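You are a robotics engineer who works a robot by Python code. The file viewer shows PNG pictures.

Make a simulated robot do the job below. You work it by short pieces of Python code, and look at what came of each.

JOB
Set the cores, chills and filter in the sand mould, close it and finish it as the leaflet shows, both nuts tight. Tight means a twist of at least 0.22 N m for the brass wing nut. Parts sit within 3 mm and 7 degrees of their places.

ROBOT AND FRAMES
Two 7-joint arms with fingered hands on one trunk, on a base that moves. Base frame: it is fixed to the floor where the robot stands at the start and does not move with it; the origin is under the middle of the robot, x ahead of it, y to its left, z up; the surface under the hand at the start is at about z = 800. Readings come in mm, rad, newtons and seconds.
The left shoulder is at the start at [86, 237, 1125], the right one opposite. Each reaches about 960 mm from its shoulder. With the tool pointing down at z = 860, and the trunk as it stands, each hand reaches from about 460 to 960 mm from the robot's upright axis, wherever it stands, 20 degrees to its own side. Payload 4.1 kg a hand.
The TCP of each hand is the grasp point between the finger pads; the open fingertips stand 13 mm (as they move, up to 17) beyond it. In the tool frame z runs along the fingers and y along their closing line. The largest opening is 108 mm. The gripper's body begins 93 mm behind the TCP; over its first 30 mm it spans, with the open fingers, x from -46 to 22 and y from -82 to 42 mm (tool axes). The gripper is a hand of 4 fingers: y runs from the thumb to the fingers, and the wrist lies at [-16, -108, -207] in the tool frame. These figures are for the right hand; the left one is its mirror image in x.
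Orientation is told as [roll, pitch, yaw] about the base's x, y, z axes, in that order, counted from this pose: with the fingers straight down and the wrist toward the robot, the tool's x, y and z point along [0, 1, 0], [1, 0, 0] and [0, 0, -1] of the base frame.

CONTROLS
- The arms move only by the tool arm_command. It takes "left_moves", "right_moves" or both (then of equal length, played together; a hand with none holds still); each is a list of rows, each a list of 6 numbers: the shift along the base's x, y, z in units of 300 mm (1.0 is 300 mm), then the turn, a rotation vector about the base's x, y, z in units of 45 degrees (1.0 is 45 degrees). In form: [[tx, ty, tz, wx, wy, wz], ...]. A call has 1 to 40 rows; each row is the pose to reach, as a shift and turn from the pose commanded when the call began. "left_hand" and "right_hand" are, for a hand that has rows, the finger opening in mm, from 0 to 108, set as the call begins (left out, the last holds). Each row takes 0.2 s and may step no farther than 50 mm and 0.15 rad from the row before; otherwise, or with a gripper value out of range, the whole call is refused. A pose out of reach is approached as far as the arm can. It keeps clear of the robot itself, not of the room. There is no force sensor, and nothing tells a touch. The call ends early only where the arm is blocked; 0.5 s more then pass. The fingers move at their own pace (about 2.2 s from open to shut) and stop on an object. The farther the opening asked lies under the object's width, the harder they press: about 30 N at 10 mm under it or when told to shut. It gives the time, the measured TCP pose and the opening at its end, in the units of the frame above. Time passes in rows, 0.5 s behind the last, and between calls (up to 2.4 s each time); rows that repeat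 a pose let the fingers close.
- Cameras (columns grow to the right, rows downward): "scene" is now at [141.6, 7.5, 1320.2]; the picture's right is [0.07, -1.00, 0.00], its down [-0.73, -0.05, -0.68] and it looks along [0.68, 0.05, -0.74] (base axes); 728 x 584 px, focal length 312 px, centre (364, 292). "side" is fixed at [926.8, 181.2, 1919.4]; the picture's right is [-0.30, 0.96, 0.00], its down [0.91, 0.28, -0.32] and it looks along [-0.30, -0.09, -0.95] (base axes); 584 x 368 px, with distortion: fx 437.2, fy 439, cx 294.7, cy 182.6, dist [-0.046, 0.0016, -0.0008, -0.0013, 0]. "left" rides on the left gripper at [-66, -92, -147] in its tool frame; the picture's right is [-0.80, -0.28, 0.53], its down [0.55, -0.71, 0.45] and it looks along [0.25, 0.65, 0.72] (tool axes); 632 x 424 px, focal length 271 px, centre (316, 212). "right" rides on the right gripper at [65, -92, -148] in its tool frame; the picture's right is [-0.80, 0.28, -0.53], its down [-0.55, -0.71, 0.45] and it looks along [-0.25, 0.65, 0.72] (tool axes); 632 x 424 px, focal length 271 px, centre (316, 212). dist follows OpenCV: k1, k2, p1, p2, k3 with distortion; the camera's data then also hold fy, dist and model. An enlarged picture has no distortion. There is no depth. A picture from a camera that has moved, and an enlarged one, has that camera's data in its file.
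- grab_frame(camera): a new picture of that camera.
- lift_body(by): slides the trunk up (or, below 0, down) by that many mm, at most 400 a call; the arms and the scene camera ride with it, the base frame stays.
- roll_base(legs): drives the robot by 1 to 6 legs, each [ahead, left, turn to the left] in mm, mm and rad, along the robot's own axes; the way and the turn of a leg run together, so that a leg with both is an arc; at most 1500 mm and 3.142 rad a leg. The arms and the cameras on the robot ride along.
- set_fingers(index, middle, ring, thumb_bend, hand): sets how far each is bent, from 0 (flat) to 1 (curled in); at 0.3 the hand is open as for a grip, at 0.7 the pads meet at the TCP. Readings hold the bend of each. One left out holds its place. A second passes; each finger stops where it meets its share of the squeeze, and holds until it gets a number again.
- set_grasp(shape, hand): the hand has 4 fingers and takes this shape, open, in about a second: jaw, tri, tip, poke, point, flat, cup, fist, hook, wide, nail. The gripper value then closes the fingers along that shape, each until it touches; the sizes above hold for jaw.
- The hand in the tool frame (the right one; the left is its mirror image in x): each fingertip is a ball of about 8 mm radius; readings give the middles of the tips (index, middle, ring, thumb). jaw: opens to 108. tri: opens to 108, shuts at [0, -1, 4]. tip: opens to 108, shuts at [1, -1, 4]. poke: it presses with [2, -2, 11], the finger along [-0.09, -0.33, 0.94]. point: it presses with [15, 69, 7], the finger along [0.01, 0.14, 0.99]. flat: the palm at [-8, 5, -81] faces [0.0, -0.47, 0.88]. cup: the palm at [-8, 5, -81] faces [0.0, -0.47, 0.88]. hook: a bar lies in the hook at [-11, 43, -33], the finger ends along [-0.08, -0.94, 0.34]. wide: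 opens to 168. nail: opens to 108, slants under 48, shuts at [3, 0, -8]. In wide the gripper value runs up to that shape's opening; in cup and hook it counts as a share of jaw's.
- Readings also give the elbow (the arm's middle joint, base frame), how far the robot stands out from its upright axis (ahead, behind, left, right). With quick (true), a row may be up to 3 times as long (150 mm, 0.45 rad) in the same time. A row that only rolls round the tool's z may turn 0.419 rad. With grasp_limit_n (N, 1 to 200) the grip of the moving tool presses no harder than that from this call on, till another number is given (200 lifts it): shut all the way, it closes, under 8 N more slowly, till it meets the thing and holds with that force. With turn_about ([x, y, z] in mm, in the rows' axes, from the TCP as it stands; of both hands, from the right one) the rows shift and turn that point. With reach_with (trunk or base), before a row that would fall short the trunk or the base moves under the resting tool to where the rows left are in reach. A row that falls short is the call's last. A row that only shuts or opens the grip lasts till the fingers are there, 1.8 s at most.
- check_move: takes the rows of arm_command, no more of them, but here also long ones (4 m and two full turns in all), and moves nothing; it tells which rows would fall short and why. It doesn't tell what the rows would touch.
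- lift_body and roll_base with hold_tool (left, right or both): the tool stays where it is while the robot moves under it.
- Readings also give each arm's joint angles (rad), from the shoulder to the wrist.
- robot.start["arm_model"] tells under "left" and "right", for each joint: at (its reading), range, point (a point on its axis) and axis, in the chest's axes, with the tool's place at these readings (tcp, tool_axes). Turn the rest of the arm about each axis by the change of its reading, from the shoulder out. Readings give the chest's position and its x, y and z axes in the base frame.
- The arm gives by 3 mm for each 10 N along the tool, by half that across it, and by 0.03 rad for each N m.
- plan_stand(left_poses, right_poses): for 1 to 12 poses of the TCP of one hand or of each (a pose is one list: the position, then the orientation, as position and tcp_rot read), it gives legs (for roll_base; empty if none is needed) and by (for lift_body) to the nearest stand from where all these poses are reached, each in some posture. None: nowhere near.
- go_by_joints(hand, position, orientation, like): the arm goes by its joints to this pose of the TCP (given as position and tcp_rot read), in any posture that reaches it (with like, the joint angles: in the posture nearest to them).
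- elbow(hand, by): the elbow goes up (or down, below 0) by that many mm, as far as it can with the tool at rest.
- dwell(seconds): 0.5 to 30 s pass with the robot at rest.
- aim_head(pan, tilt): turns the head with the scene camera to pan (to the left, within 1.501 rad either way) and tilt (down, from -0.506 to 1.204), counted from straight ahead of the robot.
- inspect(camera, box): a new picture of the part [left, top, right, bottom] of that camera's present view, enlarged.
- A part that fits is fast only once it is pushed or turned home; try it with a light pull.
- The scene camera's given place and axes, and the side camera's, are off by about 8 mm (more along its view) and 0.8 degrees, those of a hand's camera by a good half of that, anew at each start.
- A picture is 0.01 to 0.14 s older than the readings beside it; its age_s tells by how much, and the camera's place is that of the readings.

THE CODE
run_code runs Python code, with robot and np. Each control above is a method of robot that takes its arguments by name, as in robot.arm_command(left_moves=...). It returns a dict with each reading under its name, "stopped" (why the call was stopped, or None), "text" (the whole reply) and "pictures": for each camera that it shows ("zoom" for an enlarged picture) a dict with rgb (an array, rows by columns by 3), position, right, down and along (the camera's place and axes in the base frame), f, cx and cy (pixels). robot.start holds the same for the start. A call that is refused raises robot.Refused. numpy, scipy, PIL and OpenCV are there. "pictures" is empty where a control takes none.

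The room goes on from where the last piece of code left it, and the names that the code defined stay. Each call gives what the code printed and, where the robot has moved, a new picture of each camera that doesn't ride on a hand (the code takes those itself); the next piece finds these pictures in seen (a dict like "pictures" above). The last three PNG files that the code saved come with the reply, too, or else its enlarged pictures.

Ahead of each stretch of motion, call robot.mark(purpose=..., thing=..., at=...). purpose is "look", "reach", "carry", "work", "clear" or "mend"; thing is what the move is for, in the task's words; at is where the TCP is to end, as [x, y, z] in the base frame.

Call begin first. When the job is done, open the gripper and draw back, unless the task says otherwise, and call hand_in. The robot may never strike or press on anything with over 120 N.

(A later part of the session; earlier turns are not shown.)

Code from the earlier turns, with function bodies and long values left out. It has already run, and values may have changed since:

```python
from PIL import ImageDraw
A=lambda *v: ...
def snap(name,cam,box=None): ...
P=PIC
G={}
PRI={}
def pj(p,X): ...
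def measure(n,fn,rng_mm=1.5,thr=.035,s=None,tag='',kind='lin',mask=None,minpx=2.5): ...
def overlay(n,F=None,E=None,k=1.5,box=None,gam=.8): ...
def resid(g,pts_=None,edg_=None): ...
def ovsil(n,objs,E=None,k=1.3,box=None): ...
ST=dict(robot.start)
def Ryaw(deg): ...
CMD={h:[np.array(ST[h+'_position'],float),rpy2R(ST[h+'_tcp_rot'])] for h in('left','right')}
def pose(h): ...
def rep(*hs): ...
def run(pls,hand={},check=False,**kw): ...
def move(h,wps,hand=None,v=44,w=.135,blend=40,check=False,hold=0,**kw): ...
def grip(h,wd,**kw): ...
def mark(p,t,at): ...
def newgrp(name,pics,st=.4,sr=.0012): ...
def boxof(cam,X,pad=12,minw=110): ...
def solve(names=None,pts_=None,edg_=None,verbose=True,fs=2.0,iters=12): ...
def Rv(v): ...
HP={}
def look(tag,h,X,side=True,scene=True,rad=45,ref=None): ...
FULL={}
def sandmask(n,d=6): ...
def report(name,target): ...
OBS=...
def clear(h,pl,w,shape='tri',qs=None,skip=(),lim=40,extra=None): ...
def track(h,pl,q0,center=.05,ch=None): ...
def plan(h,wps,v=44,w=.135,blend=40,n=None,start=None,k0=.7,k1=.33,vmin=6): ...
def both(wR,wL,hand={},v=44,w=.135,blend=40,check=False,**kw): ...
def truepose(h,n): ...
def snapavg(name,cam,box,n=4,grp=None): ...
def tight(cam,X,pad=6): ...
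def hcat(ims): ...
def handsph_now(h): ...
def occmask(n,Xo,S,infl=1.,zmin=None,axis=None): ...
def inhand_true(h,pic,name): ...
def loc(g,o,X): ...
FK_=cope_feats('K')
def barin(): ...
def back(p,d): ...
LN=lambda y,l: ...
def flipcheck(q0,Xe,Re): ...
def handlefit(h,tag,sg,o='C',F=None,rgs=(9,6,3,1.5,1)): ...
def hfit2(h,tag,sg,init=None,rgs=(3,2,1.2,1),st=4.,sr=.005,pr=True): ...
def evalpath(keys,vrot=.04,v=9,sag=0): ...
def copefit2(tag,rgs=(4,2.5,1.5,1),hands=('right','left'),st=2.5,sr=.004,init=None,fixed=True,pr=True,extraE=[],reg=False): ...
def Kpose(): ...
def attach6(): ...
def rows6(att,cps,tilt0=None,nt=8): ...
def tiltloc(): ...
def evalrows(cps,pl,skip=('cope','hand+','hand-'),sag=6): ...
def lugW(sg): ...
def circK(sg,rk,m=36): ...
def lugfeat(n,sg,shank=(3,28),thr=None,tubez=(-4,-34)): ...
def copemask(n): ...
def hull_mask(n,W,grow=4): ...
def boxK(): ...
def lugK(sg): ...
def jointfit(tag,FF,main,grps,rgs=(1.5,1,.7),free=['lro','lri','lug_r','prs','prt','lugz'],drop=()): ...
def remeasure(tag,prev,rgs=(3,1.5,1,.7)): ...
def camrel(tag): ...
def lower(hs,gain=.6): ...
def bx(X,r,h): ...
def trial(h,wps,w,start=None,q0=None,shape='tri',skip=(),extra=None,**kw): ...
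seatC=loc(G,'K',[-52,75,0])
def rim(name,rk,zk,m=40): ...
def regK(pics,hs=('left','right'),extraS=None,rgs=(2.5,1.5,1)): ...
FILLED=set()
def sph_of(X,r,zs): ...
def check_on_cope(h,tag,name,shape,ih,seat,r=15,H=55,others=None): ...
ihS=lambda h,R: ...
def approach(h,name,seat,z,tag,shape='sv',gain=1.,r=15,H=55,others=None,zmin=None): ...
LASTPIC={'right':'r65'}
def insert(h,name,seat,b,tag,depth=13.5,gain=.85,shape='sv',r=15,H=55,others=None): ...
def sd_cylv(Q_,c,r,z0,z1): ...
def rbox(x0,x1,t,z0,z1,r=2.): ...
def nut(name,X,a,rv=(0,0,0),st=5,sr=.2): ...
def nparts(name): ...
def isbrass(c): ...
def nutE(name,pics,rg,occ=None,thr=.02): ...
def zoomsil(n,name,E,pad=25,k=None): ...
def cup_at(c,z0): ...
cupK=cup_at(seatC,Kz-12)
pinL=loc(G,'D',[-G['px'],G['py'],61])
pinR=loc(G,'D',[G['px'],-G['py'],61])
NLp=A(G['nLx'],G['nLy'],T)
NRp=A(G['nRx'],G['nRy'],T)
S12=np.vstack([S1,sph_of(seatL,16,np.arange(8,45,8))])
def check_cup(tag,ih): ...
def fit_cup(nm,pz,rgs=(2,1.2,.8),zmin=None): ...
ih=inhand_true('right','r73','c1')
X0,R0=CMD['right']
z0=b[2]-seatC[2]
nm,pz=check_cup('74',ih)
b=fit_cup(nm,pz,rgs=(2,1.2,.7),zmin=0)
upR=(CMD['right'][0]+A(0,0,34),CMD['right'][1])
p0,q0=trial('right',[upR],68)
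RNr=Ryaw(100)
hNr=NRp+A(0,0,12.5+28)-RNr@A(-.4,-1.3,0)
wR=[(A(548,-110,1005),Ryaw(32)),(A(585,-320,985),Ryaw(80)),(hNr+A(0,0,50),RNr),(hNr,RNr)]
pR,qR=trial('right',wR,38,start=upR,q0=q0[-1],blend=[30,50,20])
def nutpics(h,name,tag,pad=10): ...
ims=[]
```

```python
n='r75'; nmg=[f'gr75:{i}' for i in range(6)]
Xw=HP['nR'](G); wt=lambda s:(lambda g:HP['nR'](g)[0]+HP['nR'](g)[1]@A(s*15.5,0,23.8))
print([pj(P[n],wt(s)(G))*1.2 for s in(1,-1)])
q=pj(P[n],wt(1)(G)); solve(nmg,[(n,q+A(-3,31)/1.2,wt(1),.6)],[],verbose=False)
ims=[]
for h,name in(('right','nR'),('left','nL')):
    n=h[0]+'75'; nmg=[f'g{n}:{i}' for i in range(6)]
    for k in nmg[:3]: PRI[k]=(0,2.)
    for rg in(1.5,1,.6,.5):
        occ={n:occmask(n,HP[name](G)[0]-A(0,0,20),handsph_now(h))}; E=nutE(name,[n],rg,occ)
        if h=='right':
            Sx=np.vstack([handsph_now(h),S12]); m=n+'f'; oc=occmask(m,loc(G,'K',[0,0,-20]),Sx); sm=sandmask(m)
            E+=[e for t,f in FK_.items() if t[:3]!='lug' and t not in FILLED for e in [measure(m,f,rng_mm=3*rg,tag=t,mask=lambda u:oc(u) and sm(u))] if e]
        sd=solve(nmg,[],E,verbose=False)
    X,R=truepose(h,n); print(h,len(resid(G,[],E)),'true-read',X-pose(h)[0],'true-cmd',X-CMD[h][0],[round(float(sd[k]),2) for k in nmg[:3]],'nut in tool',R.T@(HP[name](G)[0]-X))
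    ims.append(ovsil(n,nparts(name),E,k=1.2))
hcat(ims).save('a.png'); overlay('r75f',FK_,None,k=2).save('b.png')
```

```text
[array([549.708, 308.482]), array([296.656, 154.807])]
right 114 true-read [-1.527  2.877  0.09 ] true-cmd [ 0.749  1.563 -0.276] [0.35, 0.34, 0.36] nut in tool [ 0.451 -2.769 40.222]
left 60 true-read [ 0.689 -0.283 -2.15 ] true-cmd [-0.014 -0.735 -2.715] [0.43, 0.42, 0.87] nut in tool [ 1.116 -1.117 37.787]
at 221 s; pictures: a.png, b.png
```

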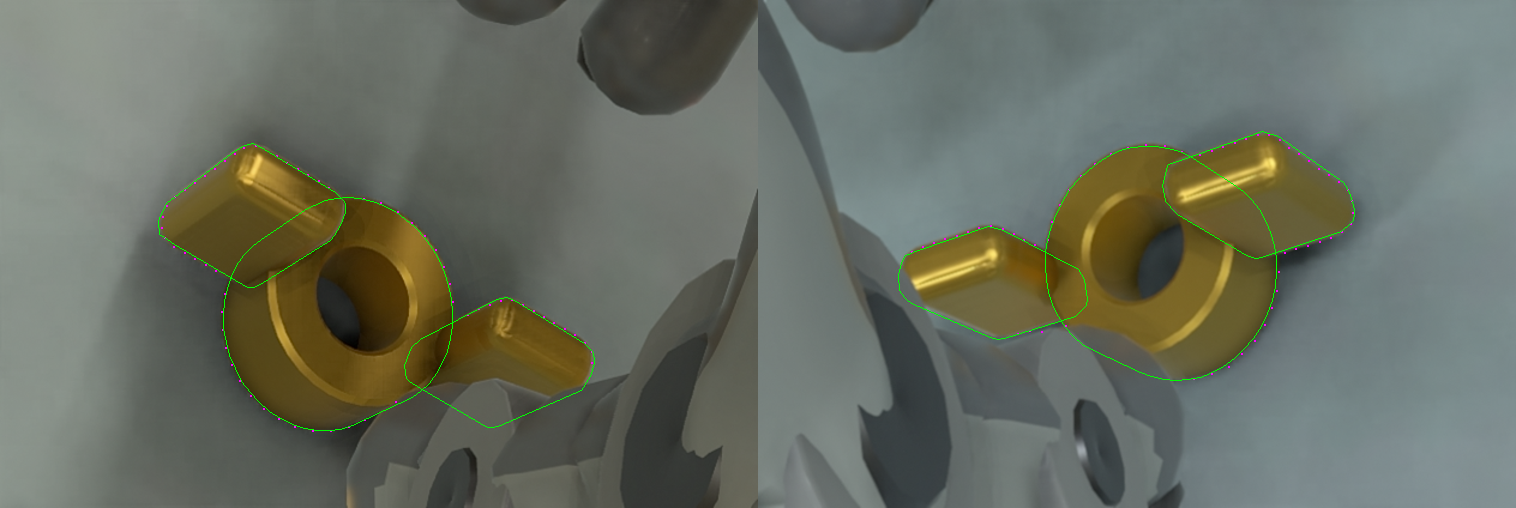

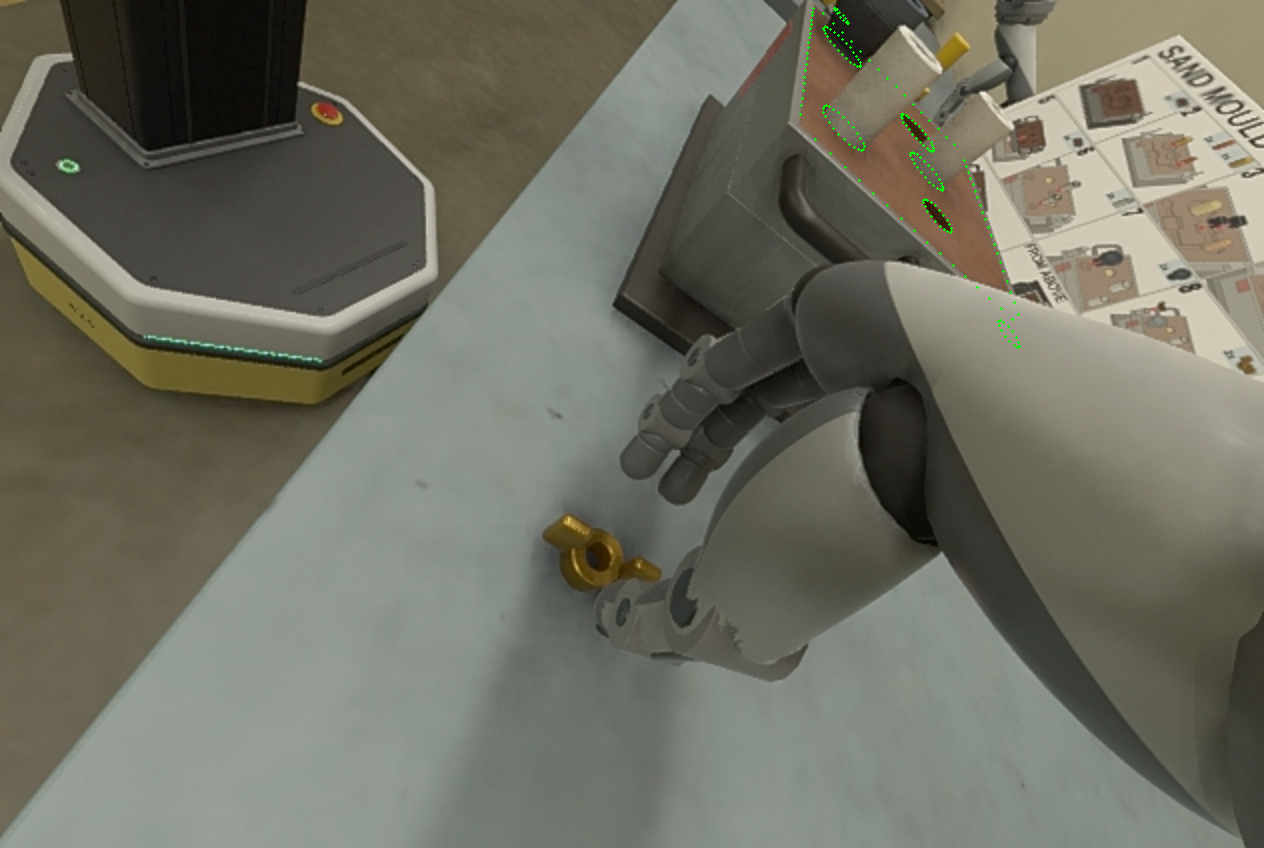

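```python
tg={}
for h,name,dz in(('right','nR',0),('left','nL',.7)):
    X,R=truepose(h,h[0]+'75'); d=R.T@(HP[name](G)[0]-X)+A(0,0,dz)-A(-.6 if h=='right' else .6,.3,12.8); tg[h]=CMD[h][0]+R@d
both([(tg['right']+A(0,0,16),None),(tg['right'],None)],[(tg['left']+A(0,0,16),None),(tg['left'],None)],v=12,blend=5); rep('right','left')
ims=[]
for h,name in(('right','nR'),('left','nL')):
    n=nutpics(h,name,'76',pad=18); nmg=[f'g{n}:{i}' for i in range(6)]
    for i,k in enumerate(nmg): G[k]=G[f'g{h[0]}75:{i}']; PRI[k]=(G[k],1.5 if i<3 else .002)
    for rg in(2,1.5,1,.6,.5):
        occ={n:occmask(n,HP[name](G)[0]-A(0,0,20),handsph_now(h))}; E=nutE(name,[n],rg,occ); sd=solve(nmg,[],E,verbose=False)
    X,R=truepose(h,n); print(h,len(resid(G,[],E)),'true-read',X-pose(h)[0],'true-cmd',X-CMD[h][0],[round(float(sd[k]),2) for k in nmg[:3]],'nut in tool',R.T@(HP[name](G)[0]-X))
    ims.append(ovsil(n,nparts(name),E,k=1.2))
hcat(ims).save('a.png')
FULL['scene']=snap('sF','scene'); hcat([overlay(snapavg('s76'+k,'scene',tight('scene',bx(X,32,28)),3)['name'],None,k=1) for k,X in(('R',NRp),('L',NLp))]).save('b.png')
```

```text
t=222.7 right pos [ 603.9 -405.1  815.8] rpy° [ 0.17 -0.11 99.81] err [ 1.596 -1.333  0.657] [ 0.08  0.19 -0.19] w 36.9 
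   q [1.213, 1.075, -1.515, 1.056, 2.424, -1.3, -1.827] tips [[8.7, 27.0, 4.3], [-9.4, 26.9, 3.5], [-26.3, -8.3, -59.4], [-2.1, -27.2, 3.3]] chest [-1.8, 52.5, 1188.1]
t=222.7 left pos [730.5 483.6 816.4] rpy° [0.06 0.11 7.91] err [ 0.218 -0.866 -0.481] [ 0.04  0.12 -0.09] w 37.6 
   q [1.279, 1.23, -1.773, 1.213, -1.723, 0.457, -2.443] tips [[-8.6, 25.6, 4.5], [10.3, 27.4, 4.2], [26.8, -6.9, -59.2], [1.7, -27.5, 3.2]] chest [-1.8, 52.5, 1188.1]
right 64 true-read [-0.753  1.883 -0.685] true-cmd [ 0.843  0.55  -0.028] [0.36, 0.35, 0.67] nut in tool [-0.695  1.319 13.048]
left 52 true-read [ 0.682  1.136 -1.598] true-cmd [ 0.9    0.271 -2.078] [0.38, 0.35, 0.71] nut in tool [-0.27  -0.744 12.738]
at 223 s; pictures: scene, side, a.png, b.png
```

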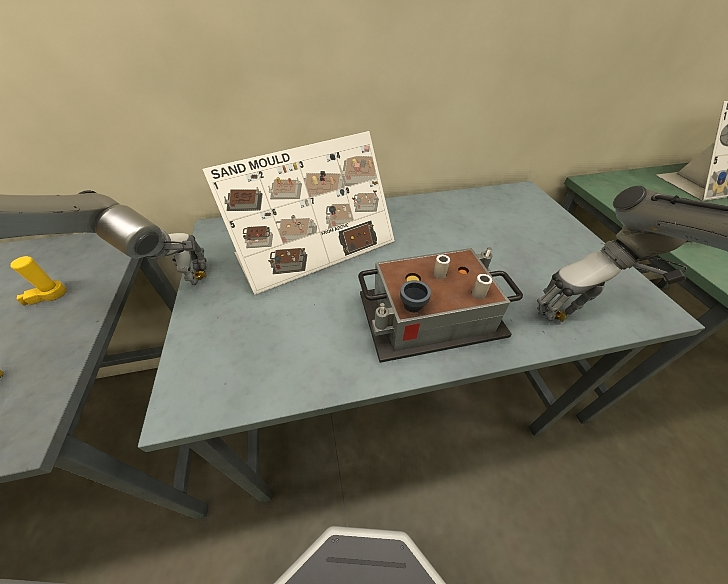

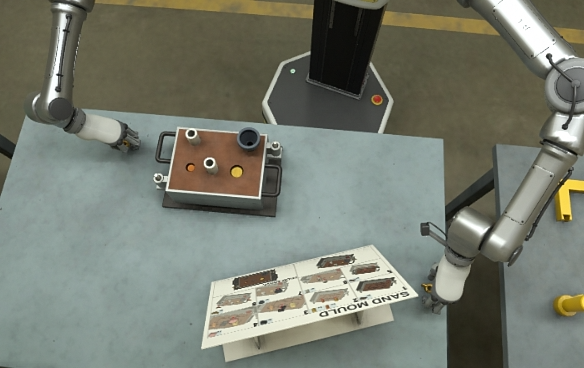

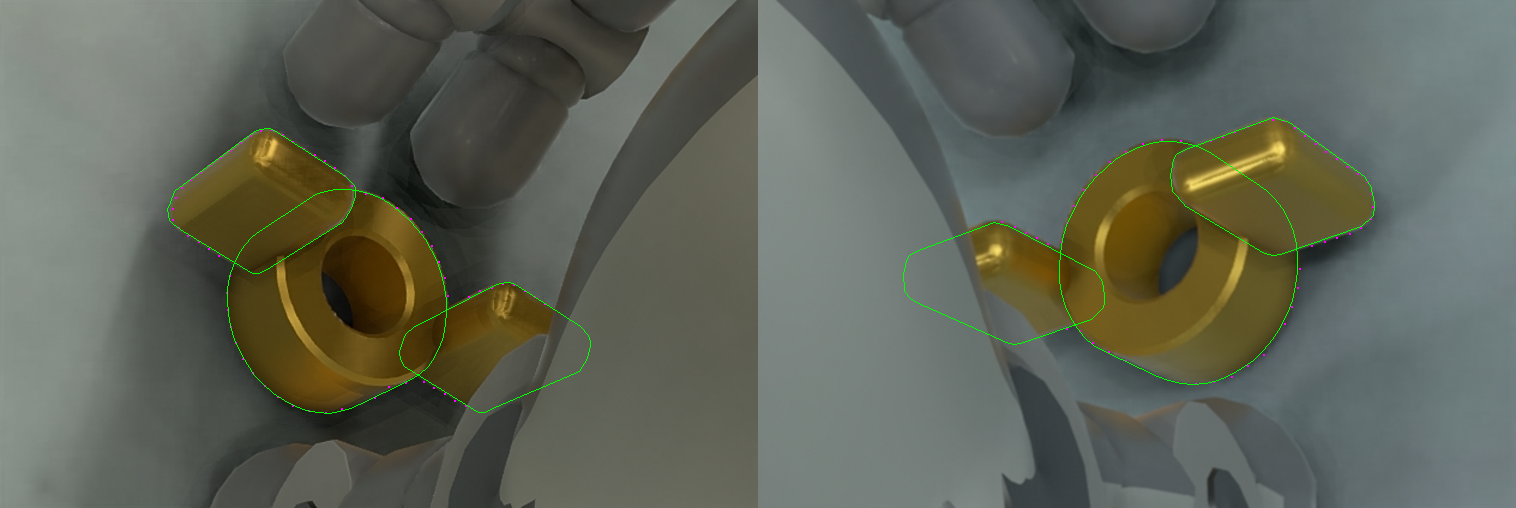

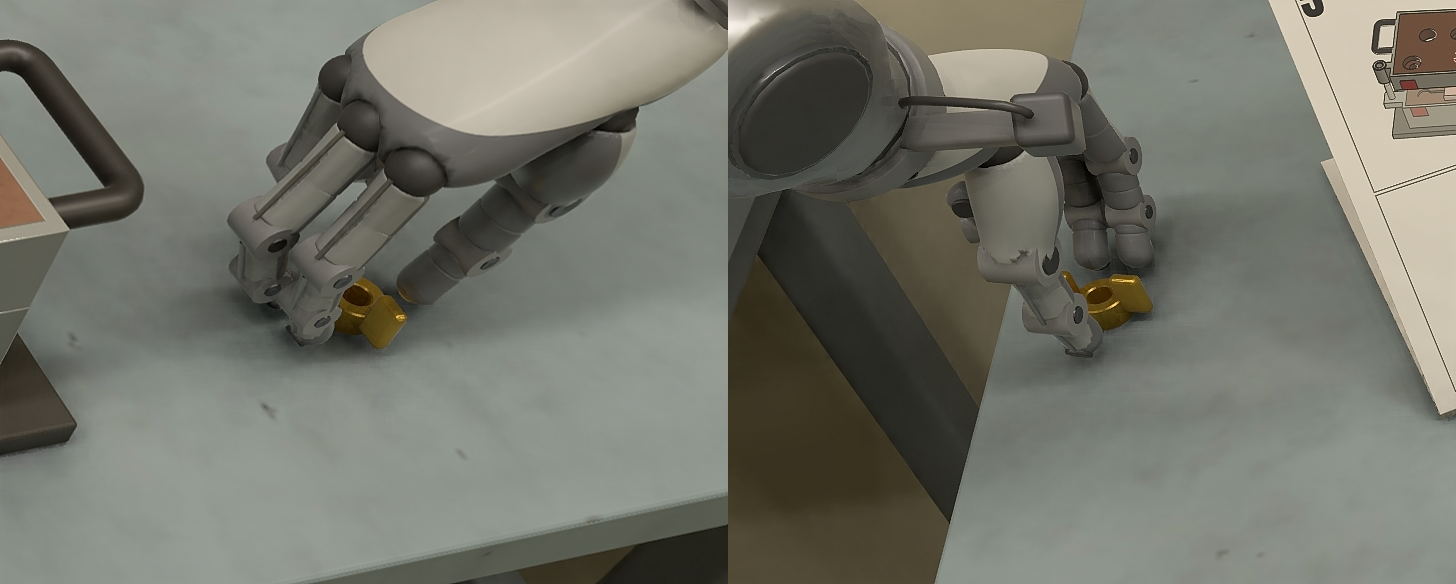

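```python
run({'right':[(CMD['right'][0]-A(0,0,.8),CMD['right'][1])],'left':[(CMD['left'][0]-A(0,0,.6),CMD['left'][1])]},{'right':0,'left':0},grasp_limit_n=10)
run({'right':[tuple(CMD['right'])],'left':[tuple(CMD['left'])]}); rep('right','left')
ims=[]
for h,name in(('right','nR'),('left','nL')):
    n=nutpics(h,name,'77',pad=18)
    for i in range(6): G[f'g{n}:{i}']=G[f'g{h[0]}76:{i}']
    ims.append(ovsil(n,nparts(name),None,k=1.2))
hcat(ims).save('a.png')
FULL['scene']=snap('sF','scene'); hcat([overlay(snapavg('s77'+k,'scene',tight('scene',bx(X,32,28)),3)['name'],None,k=1) for k,X in(('R',NRp),('L',NLp))]).save('b.png')
```

```text
t=225.1 right pos [ 604.2 -405.2  815.8] rpy° [ 0.11 -0.11 99.69] err [ 1.896 -1.433  1.457] [ 0.09  0.13 -0.31] w 16.5 
   q [1.213, 1.073, -1.515, 1.052, 2.424, -1.3, -1.829] tips [[9.9, 15.2, 3.9], [-10.0, 16.6, 4.4], [-26.6, -5.8, -70.1], [-0.2, -14.8, 2.8]] chest [-1.9, 52.6, 1188.1]
t=225.1 left pos [730.3 483.3 815.8] rpy° [0.06 0.11 7.91] err [ 0.018 -1.166 -0.481] [ 0.04  0.12 -0.09] w 12.2 
   q [1.278, 1.23, -1.773, 1.213, -1.726, 0.457, -2.44] tips [[-9.8, 10.0, 4.0], [9.4, 14.6, 3.8], [26.5, -4.7, -69.9], [0.4, -16.7, 3.4]] chest [-1.9, 52.6, 1188.1]
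at 225 s; pictures: scene, side, a.png, b.png
```

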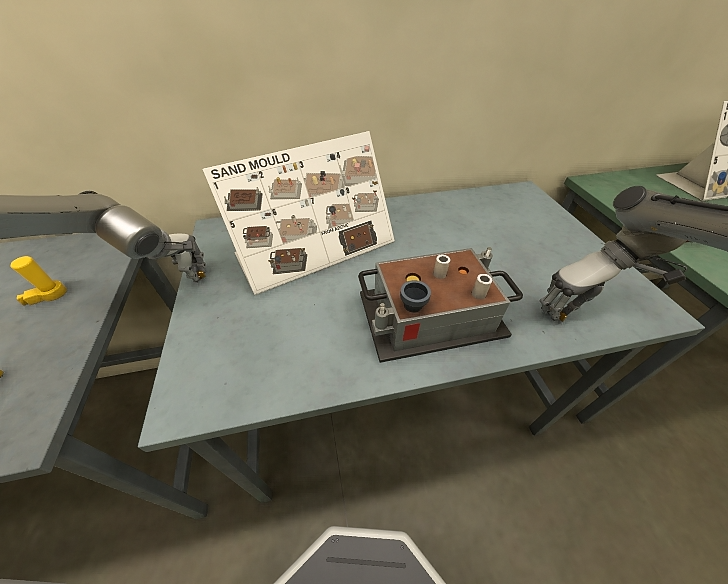

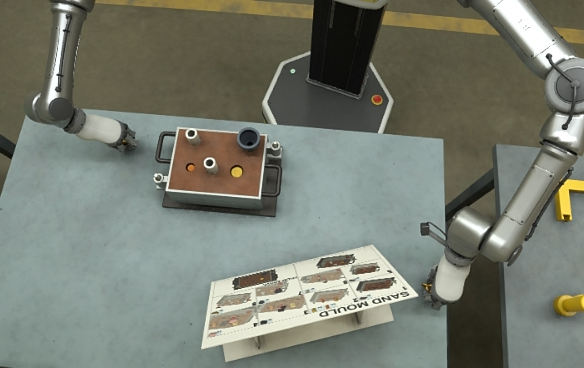

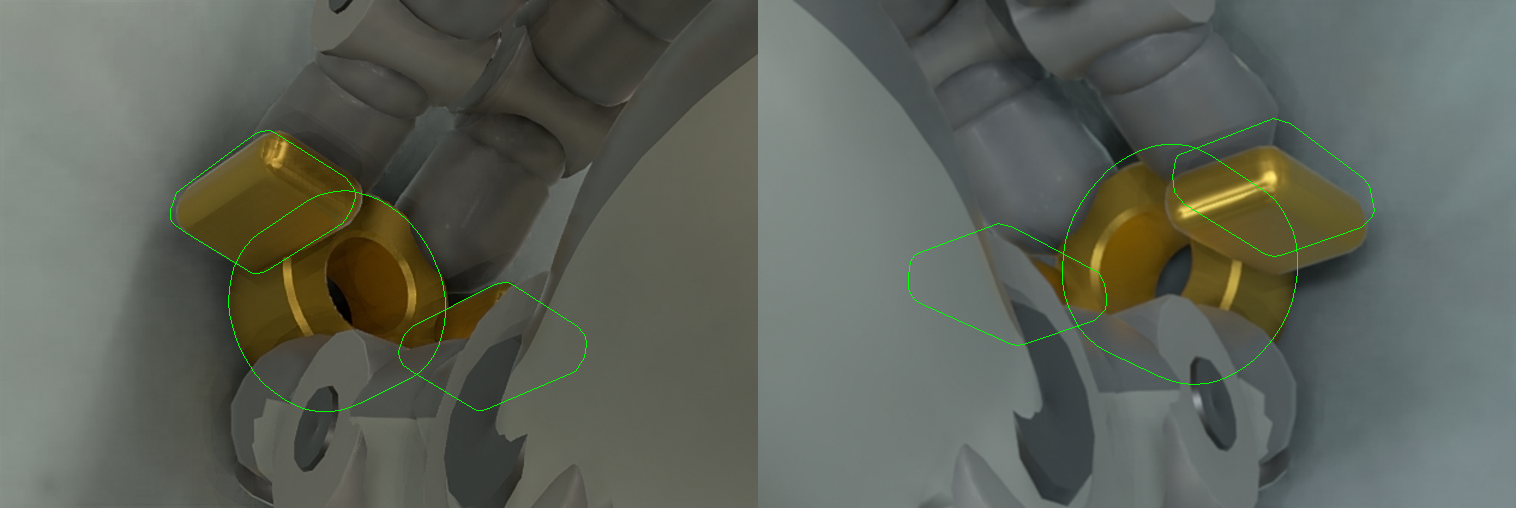

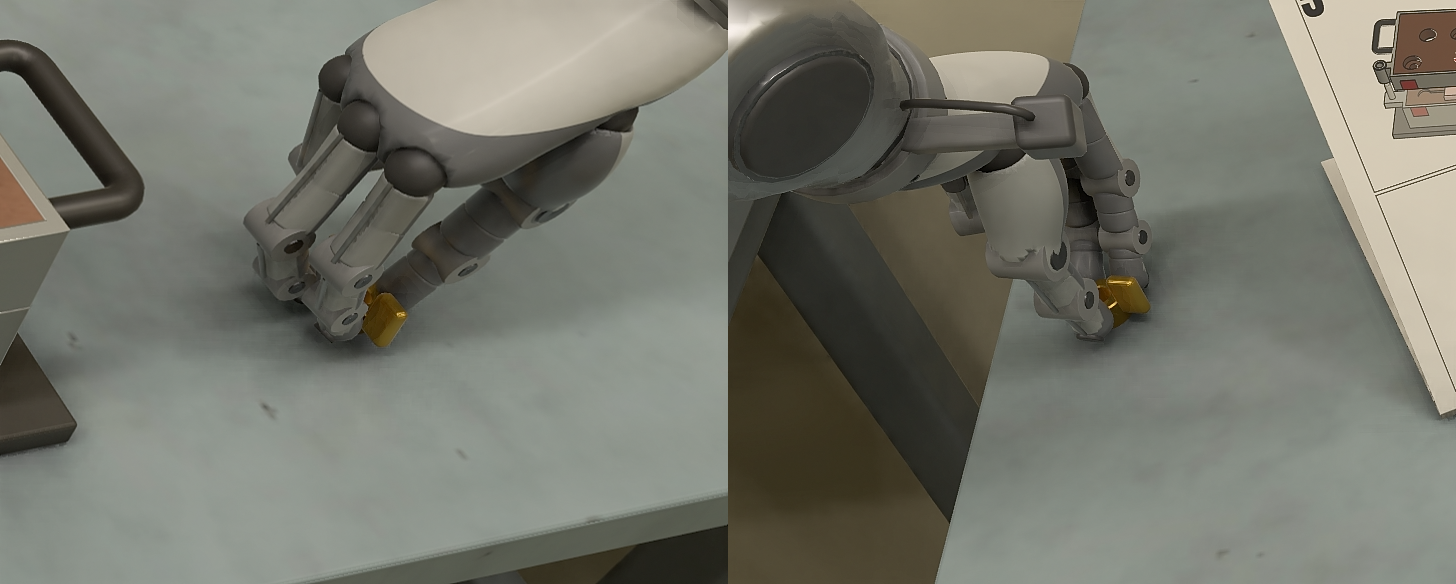

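```python
mark('carry','brass wing nuts to the two pins',pinR+A(0,0,12))
ihN={h:inhand_true(h,h[0]+'76',name) for h,name in(('right','nR'),('left','nL'))}
both([(CMD['right'][0]+A(0,0,22),None)],[(CMD['left'][0]+A(0,0,22),None)],v=8); rep('right','left')
def nut_guess(h,pic,name,ih,st=1.5,sr=.05):
    X,R=truepose(h,pic); t,Ro,zc=ih; M=R@Ro; ax=M[:,2]; rv=np.cross([0,0,1],ax); M2=Rv(-rv)@M
    nm=nut(name,X+R@t,np.arctan2(M2[1,0],M2[0,0]),rv,st,sr); PRI[name+'a']=(G[name+'a'],.15); return nm
ims=[]
for h,name in(('right','nR'),('left','nL')):
    n=h[0]+'78'; snap(n+'f',h); newgrp('g'+n,[n+'f'],1.5,.002); nut_guess(h,n+'f',name,ihN[h]); nutpics(h,name,'78',pad=18); ims.append(ovsil(n,nparts(name),None,k=1.2))
hcat(ims).save('a.png')
FULL['scene']=snap('sF','scene'); hcat([ovsil(snapavg('s78'+k,'scene',tight('scene',np.vstack([f(G) for f in nparts(k)])),3)['name'],nparts(k),k=1) for k in('nR','nL')]).save('b.png')
```

```text
t=227.2 right pos [ 603.3 -406.4  836.7] rpy° [ 0.11 -0.11 99.69] err [ 0.996 -2.633  0.357] [ 0.09  0.13 -0.31] w 14.4 
   q [1.264, 1.112, -1.55, 1.098, 2.452, -1.307, -1.806] tips [[8.4, 13.9, 3.7], [-9.5, 14.9, 3.5], [-27.0, -3.0, -70.6], [-0.2, -14.8, 2.8]] chest [-2.6, 52.6, 1183.0]
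t=227.2 left pos [732.  483.4 836.1] rpy° [0.06 0.11 7.91] err [ 1.718 -1.066 -2.181] [ 0.04  0.12 -0.09] w 12.3 
   q [1.309, 1.26, -1.763, 1.239, -1.703, 0.494, -2.466] tips [[-9.8, 10.0, 4.0], [9.4, 14.6, 3.8], [27.5, -4.6, -71.8], [0.4, -16.7, 3.4]] chest [-2.6, 52.6, 1183.0]
at 227 s; pictures: scene, side, a.png, b.png
```

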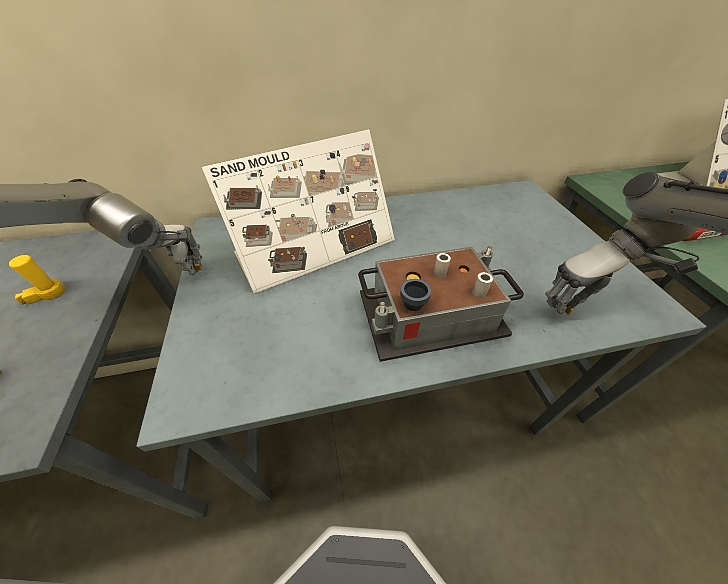

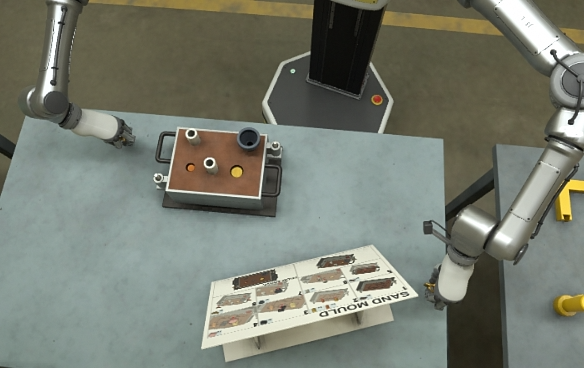

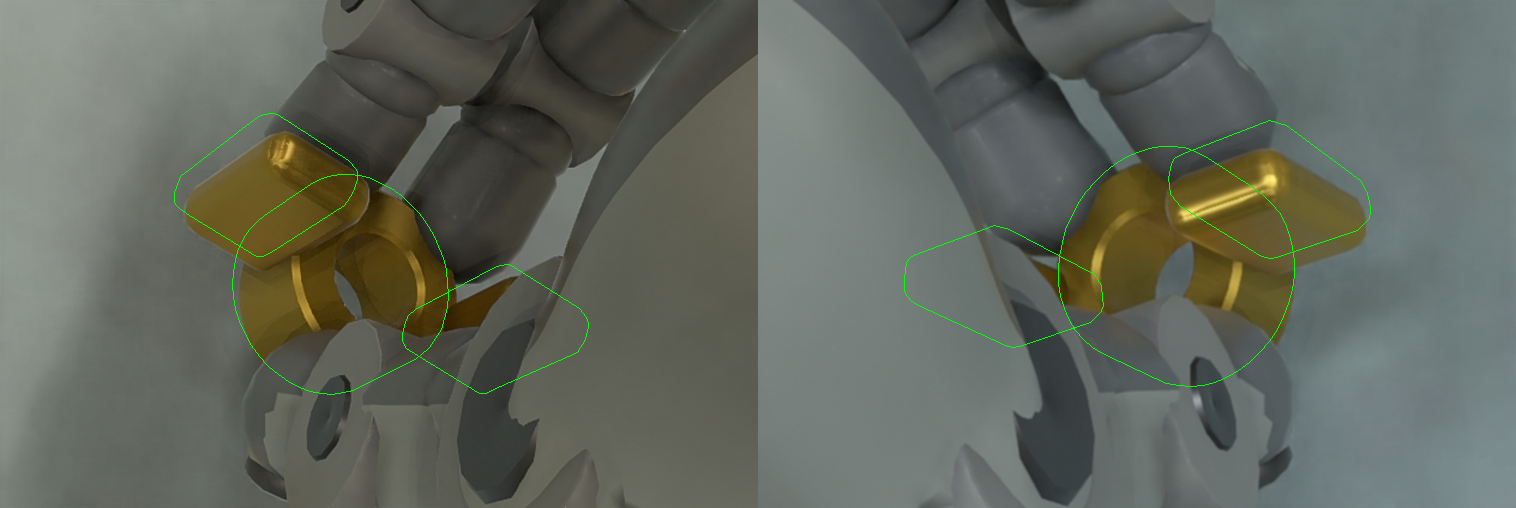

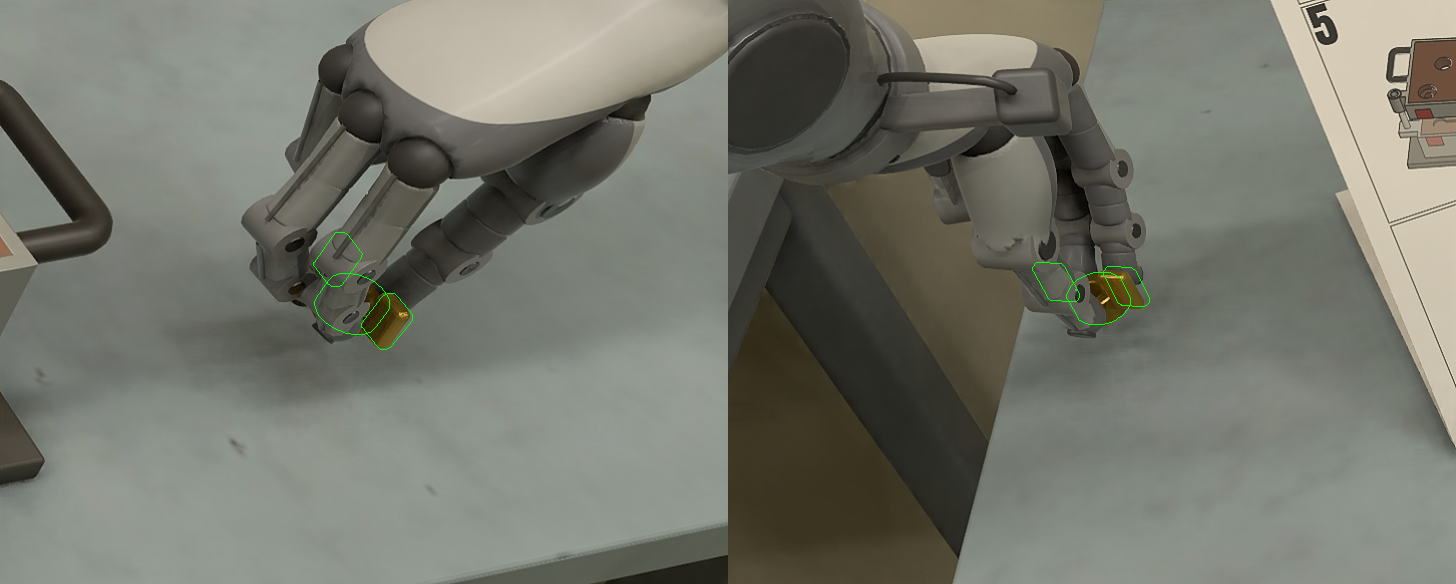

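```python
exN=np.array([(0,0,7,11),(16,0,-2,9),(-16,0,-2,9)],float)
R100=Ryaw(100); hP=pinR+A(0,0,12.8+6)-R100@A(-.6,-.7,0)
wR=[(CMD['right'][0]+A(0,0,40),None),(A(625,-365,960),None),(hP+A(-5,-12,24),None),(hP,None)]
wL=[(CMD['left'][0]+A(-10,0,40),None),(A(600,455,925),Ryaw(15)),(A(550,340,955),Ryaw(25)),(A(540,200,975),Ryaw(42))]
bR=[20,40,18]; bL=[25,60,60]
pR,qR=trial('right',wR,14,extra=exN,skip=('NR',),blend=bR); pL,qL=trial('left',wL,12,extra=exN,skip=('NL',),blend=bL)
n=max(len(pR),len(pL)); run({'right':plan('right',wR,blend=bR,n=n),'left':plan('left',wL,blend=bL,n=n)}); rep('right','left')
def pinpics(h,tag,name,ih,sg,others=()):
    pin=pinR if sg<0 else pinL; pics=look(tag,h,pin,rad=70); S=np.vstack([S12,sph_of(seatC,30,[10,20,30]),sph_of(pin,24,[10,25])]); regK(pics,extraS=S)
    nm=nut_guess(h,pics[0],name,ih); pz=[n+'z' for n in pics]; W=np.vstack([f(G) for f in nparts(name)]+[pin+A(a,b,-24) for a in(-14,14) for b in(-14,14)])
    for n in pz: snapavg(n,P[n[:-1]]['cam'],tight(P[n[:-1]]['cam'],W),3,grp=P[n[:-1]].get('grp'))
    LASTPIC[h]=pics[0]; return nm,pz
def pinfeat(n,sg):
    F=lugfeat(n,sg,None,(45,58),(-2,-20)); th=np.linspace(0,2*np.pi,24,endpoint=False)
    F['ptop']=lambda g:loc(g,'D',np.c_[-g['px']*sg+g['pintop_r']*np.cos(th),g['py']*sg+g['pintop_r']*np.sin(th),np.full(24,61.)]); return F
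def showpin(pz,name,sg,E=None):
    ims=[]
    for n in pz:
        im=ovsil(n,nparts(name),E,k=1.1); d=ImageDraw.Draw(im)
        for f in pinfeat(n,sg).values():
            for u,v in pj(P[n],f(G))*1.1: d.ellipse([u-1,v-1,u+1,v+1],fill=(0,255,255))
        ims.append(im)
    hcat(ims[:2]).save('a.png'); ims[2].save('b.png')
t,Ro,zc=ihN['right']; ihR=(t+A(-.3,-2,0),Ro,zc)
nm,pz=pinpics('right','79','nR',ihR,-1); showpin(pz,'nR',-1); report('nR',pinR)
```

```text
right 13 err 0.02 qend [ 1.28  0.85 -1.02  1.13  2.06 -1.49 -1.3 ] qmin [ 1.03  0.85 -1.19  1.13  2.06 -1.55 -1.68] qmax [ 1.29  1.13 -1.    1.24  2.21 -1.41 -1.29] 
   {'table': (21.7, 0, 30), 'pinR': (0.8, 12, 30), 'cope': (28.2, 12, 30)}
left 16 err 0.02 qend [ 1.83  0.93 -1.78  2.03 -1.87  1.53 -0.88] qmin [ 1.31  0.93 -1.78  1.24 -2.14  0.5  -2.48] qmax [ 1.83  1.55 -1.59  2.14 -1.69  1.53 -0.88] 
   {'table': (23.7, 0, 30)}
t=231.6 right pos [ 692.8 -232.3  953.9] rpy° [ 0.11 -0.11 99.69] err [ 2.708 -1.533  0.41 ] [ 0.09  0.13 -0.31] w 15.8 
   q [1.51, 0.89, -1.517, 1.08, 2.435, -1.309, -1.468] tips [[9.3, 15.7, 3.9], [-10.1, 14.8, 3.4], [-27.0, -3.0, -70.6], [-0.2, -14.8, 2.8]] chest [-2.7, 52.1, 1186.5]
t=231.6 left pos [539.  201.4 974.8] rpy° [ 0.23 -0.17 41.77] err [-1.   1.4 -0.2] [ 0.29  0.03 -0.23] w 0.0 
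   q [1.674, 0.955, -1.58, 2.049, -1.944, 1.677, -0.922] tips [[-9.8, 4.4, 4.0], [9.4, 1.9, 3.0], [27.3, -3.6, -71.6], [-2.4, -4.7, 3.4]] chest [-2.7, 52.1, 1186.5]
r79 reg 121 0.19 [-0.58 -1.54  1.73] [0.05 0.02 0.08]
s79 reg 82 0.34 [-0.01  0.05 -0.21] [-0.02  0.01 -0.03]
d79 reg 45 0.23 [ 0.03 -0.01  0.03] [-0.    0.01 -0.  ]
bottom-target [1.45 0.66 5.36] tilt° [ 0.13 -0.02] yaw-Da° -2.7
at 232 s; pictures: scene, side, a.png, b.png
```

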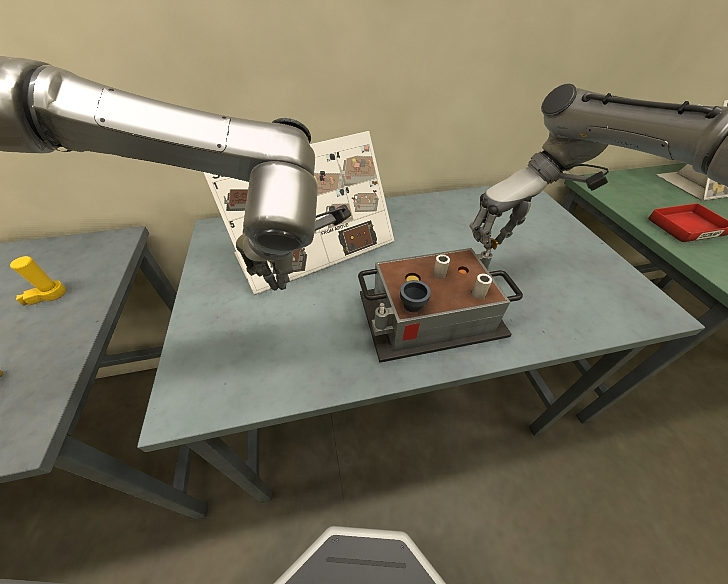

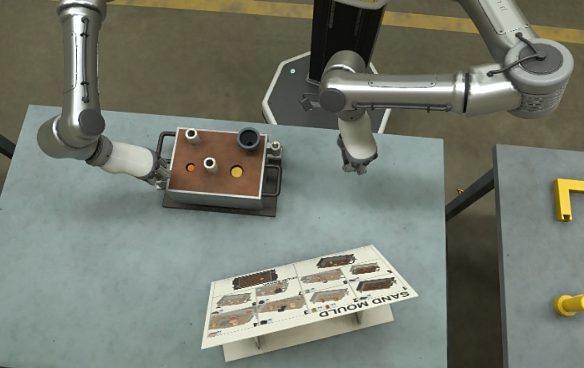

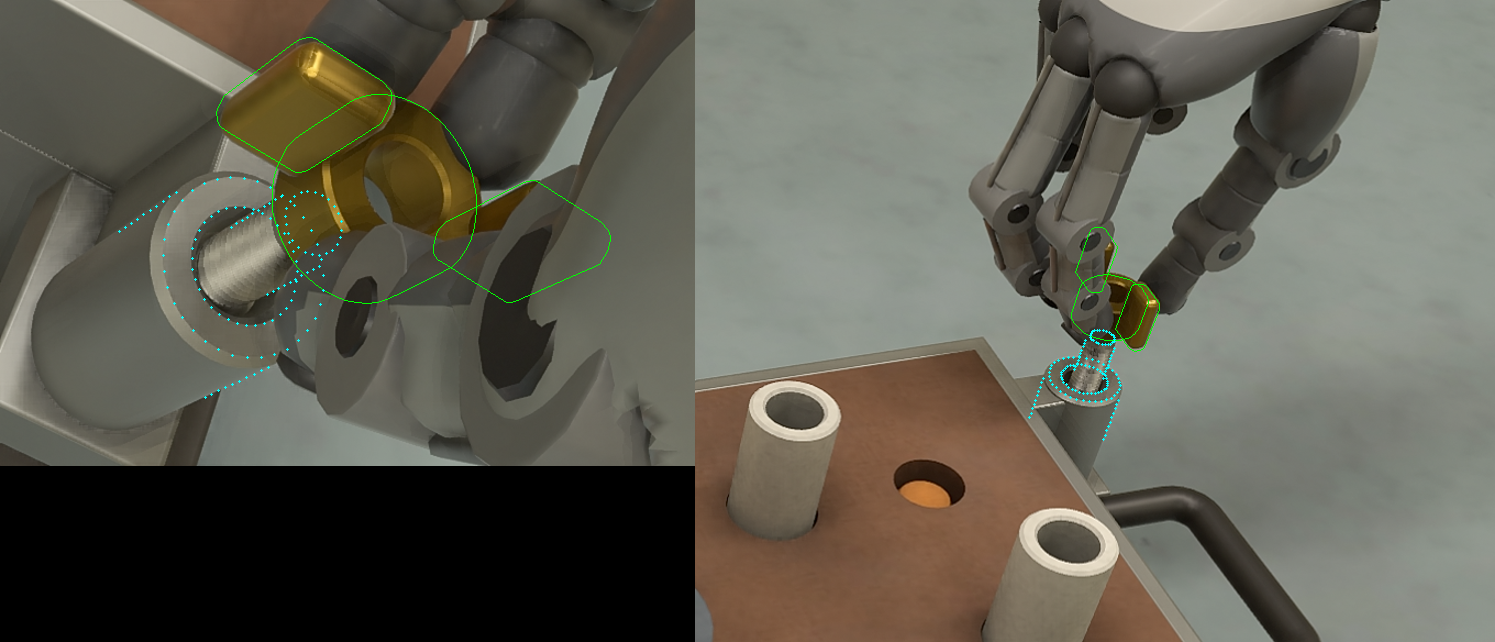

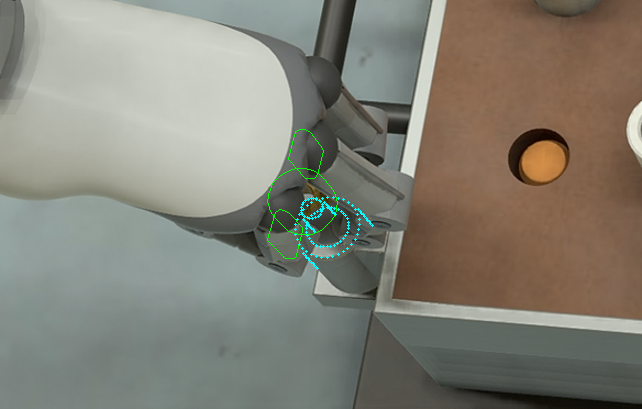

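```python
FULL['side']=snap('d80f','side'); snapavg('d80','side',[412,160,510,222],4); overlay('d80',None,k=2,gam=.6).save('a.png')
FULL['scene']=snapavg('s80f','scene',None,2); overlay('s80f',None,k=2,gam=.7).save('b.png')
FULL['left']=snapavg('l80f','left',None,2); overlay('l80f',None,k=2,gam=.7).save('c.png')
print(ST['text'] if 'text' in ST else '', [k for k in ST])
```

```text
clock: 231.6
left_position: [539.0, 201.4, 974.8]
left_tcp_rot: [0.004, -0.003, 0.729]
left_gripper_width: 0.0
left_shape: tri
left_bend: [0.7, 0.72, 1.0, 0.7]
left_fingertips: [[-9.8, 4.4, 4.0], [9.4, 1.9, 3.0], [27.3, -3.6, -71.6], [-2.4, -4.7, 3.4]]
left_joint angles: [1.674, 0.955, -1.58, 2.049, -1.944, 1.677, -0.922]
left_elbow: [428.0, 452.2, 1305.1]
right_position: [692.8, -232.3, 953.9]
right_tcp_rot: [0.002, -0.002, 1.74]
right_gripper_width: 15.8
right_shape: tri
right_bend: [0.65, 0.65, 1.0, 0.64]
right_fingertips: [[9.3, 15.7, 3.9], [-10.1, 14.8, 3.4], [-27.0, -3.0, -70.6], [-0.2, -14.8, 2.8]]
right_joint angles: [1.51, 0.89, -1.517, 1.08, 2.435, -1.309, -1.468]
right_elbow: [395.3, -384.6, 1242.4]
left joints allow a turn about the tool's z of: [1.571, -4.538]
right joints allow a turn about the tool's z of: [1.222, -0.698]
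trunk travel left (down, up): [-692.0, 248.0]
robot x, y, heading: [-6.2, 55.1, -0.056]
stands out: [807.0, 289.0, 497.0, 496.0]
chest position: [-2.7, 52.1, 1186.5]
chest axes: [[0.9983, -0.0578, -0.005], [0.0578, 0.9983, 0.0003], [0.005, -0.0006, 1.0]]
head pan, tilt: [0.073, 0.824] ['stopped', 'text', 'clock', 'left_position', 'left_tcp_rot', 'left_gripper_width', 'left_shape', 'left_bend', 'left_fingertips', 'left_joint angles', 'left_elbow', 'right_position', 'right_tcp_rot', 'right_gripper_width', 'right_shape', 'right_bend', 'right_fingertips', 'right_joint angles', 'right_elbow', 'trunk travel left (down, up)', 'robot x, y, heading', 'stands out', 'chest position', 'chest axes', 'head pan, tilt', 'pictures', 'arm_model', "right joints allow a turn about the tool's z of", "left joints allow a turn about the tool's z of"]
at 232 s; pictures: a.png, b.png, c.png
```

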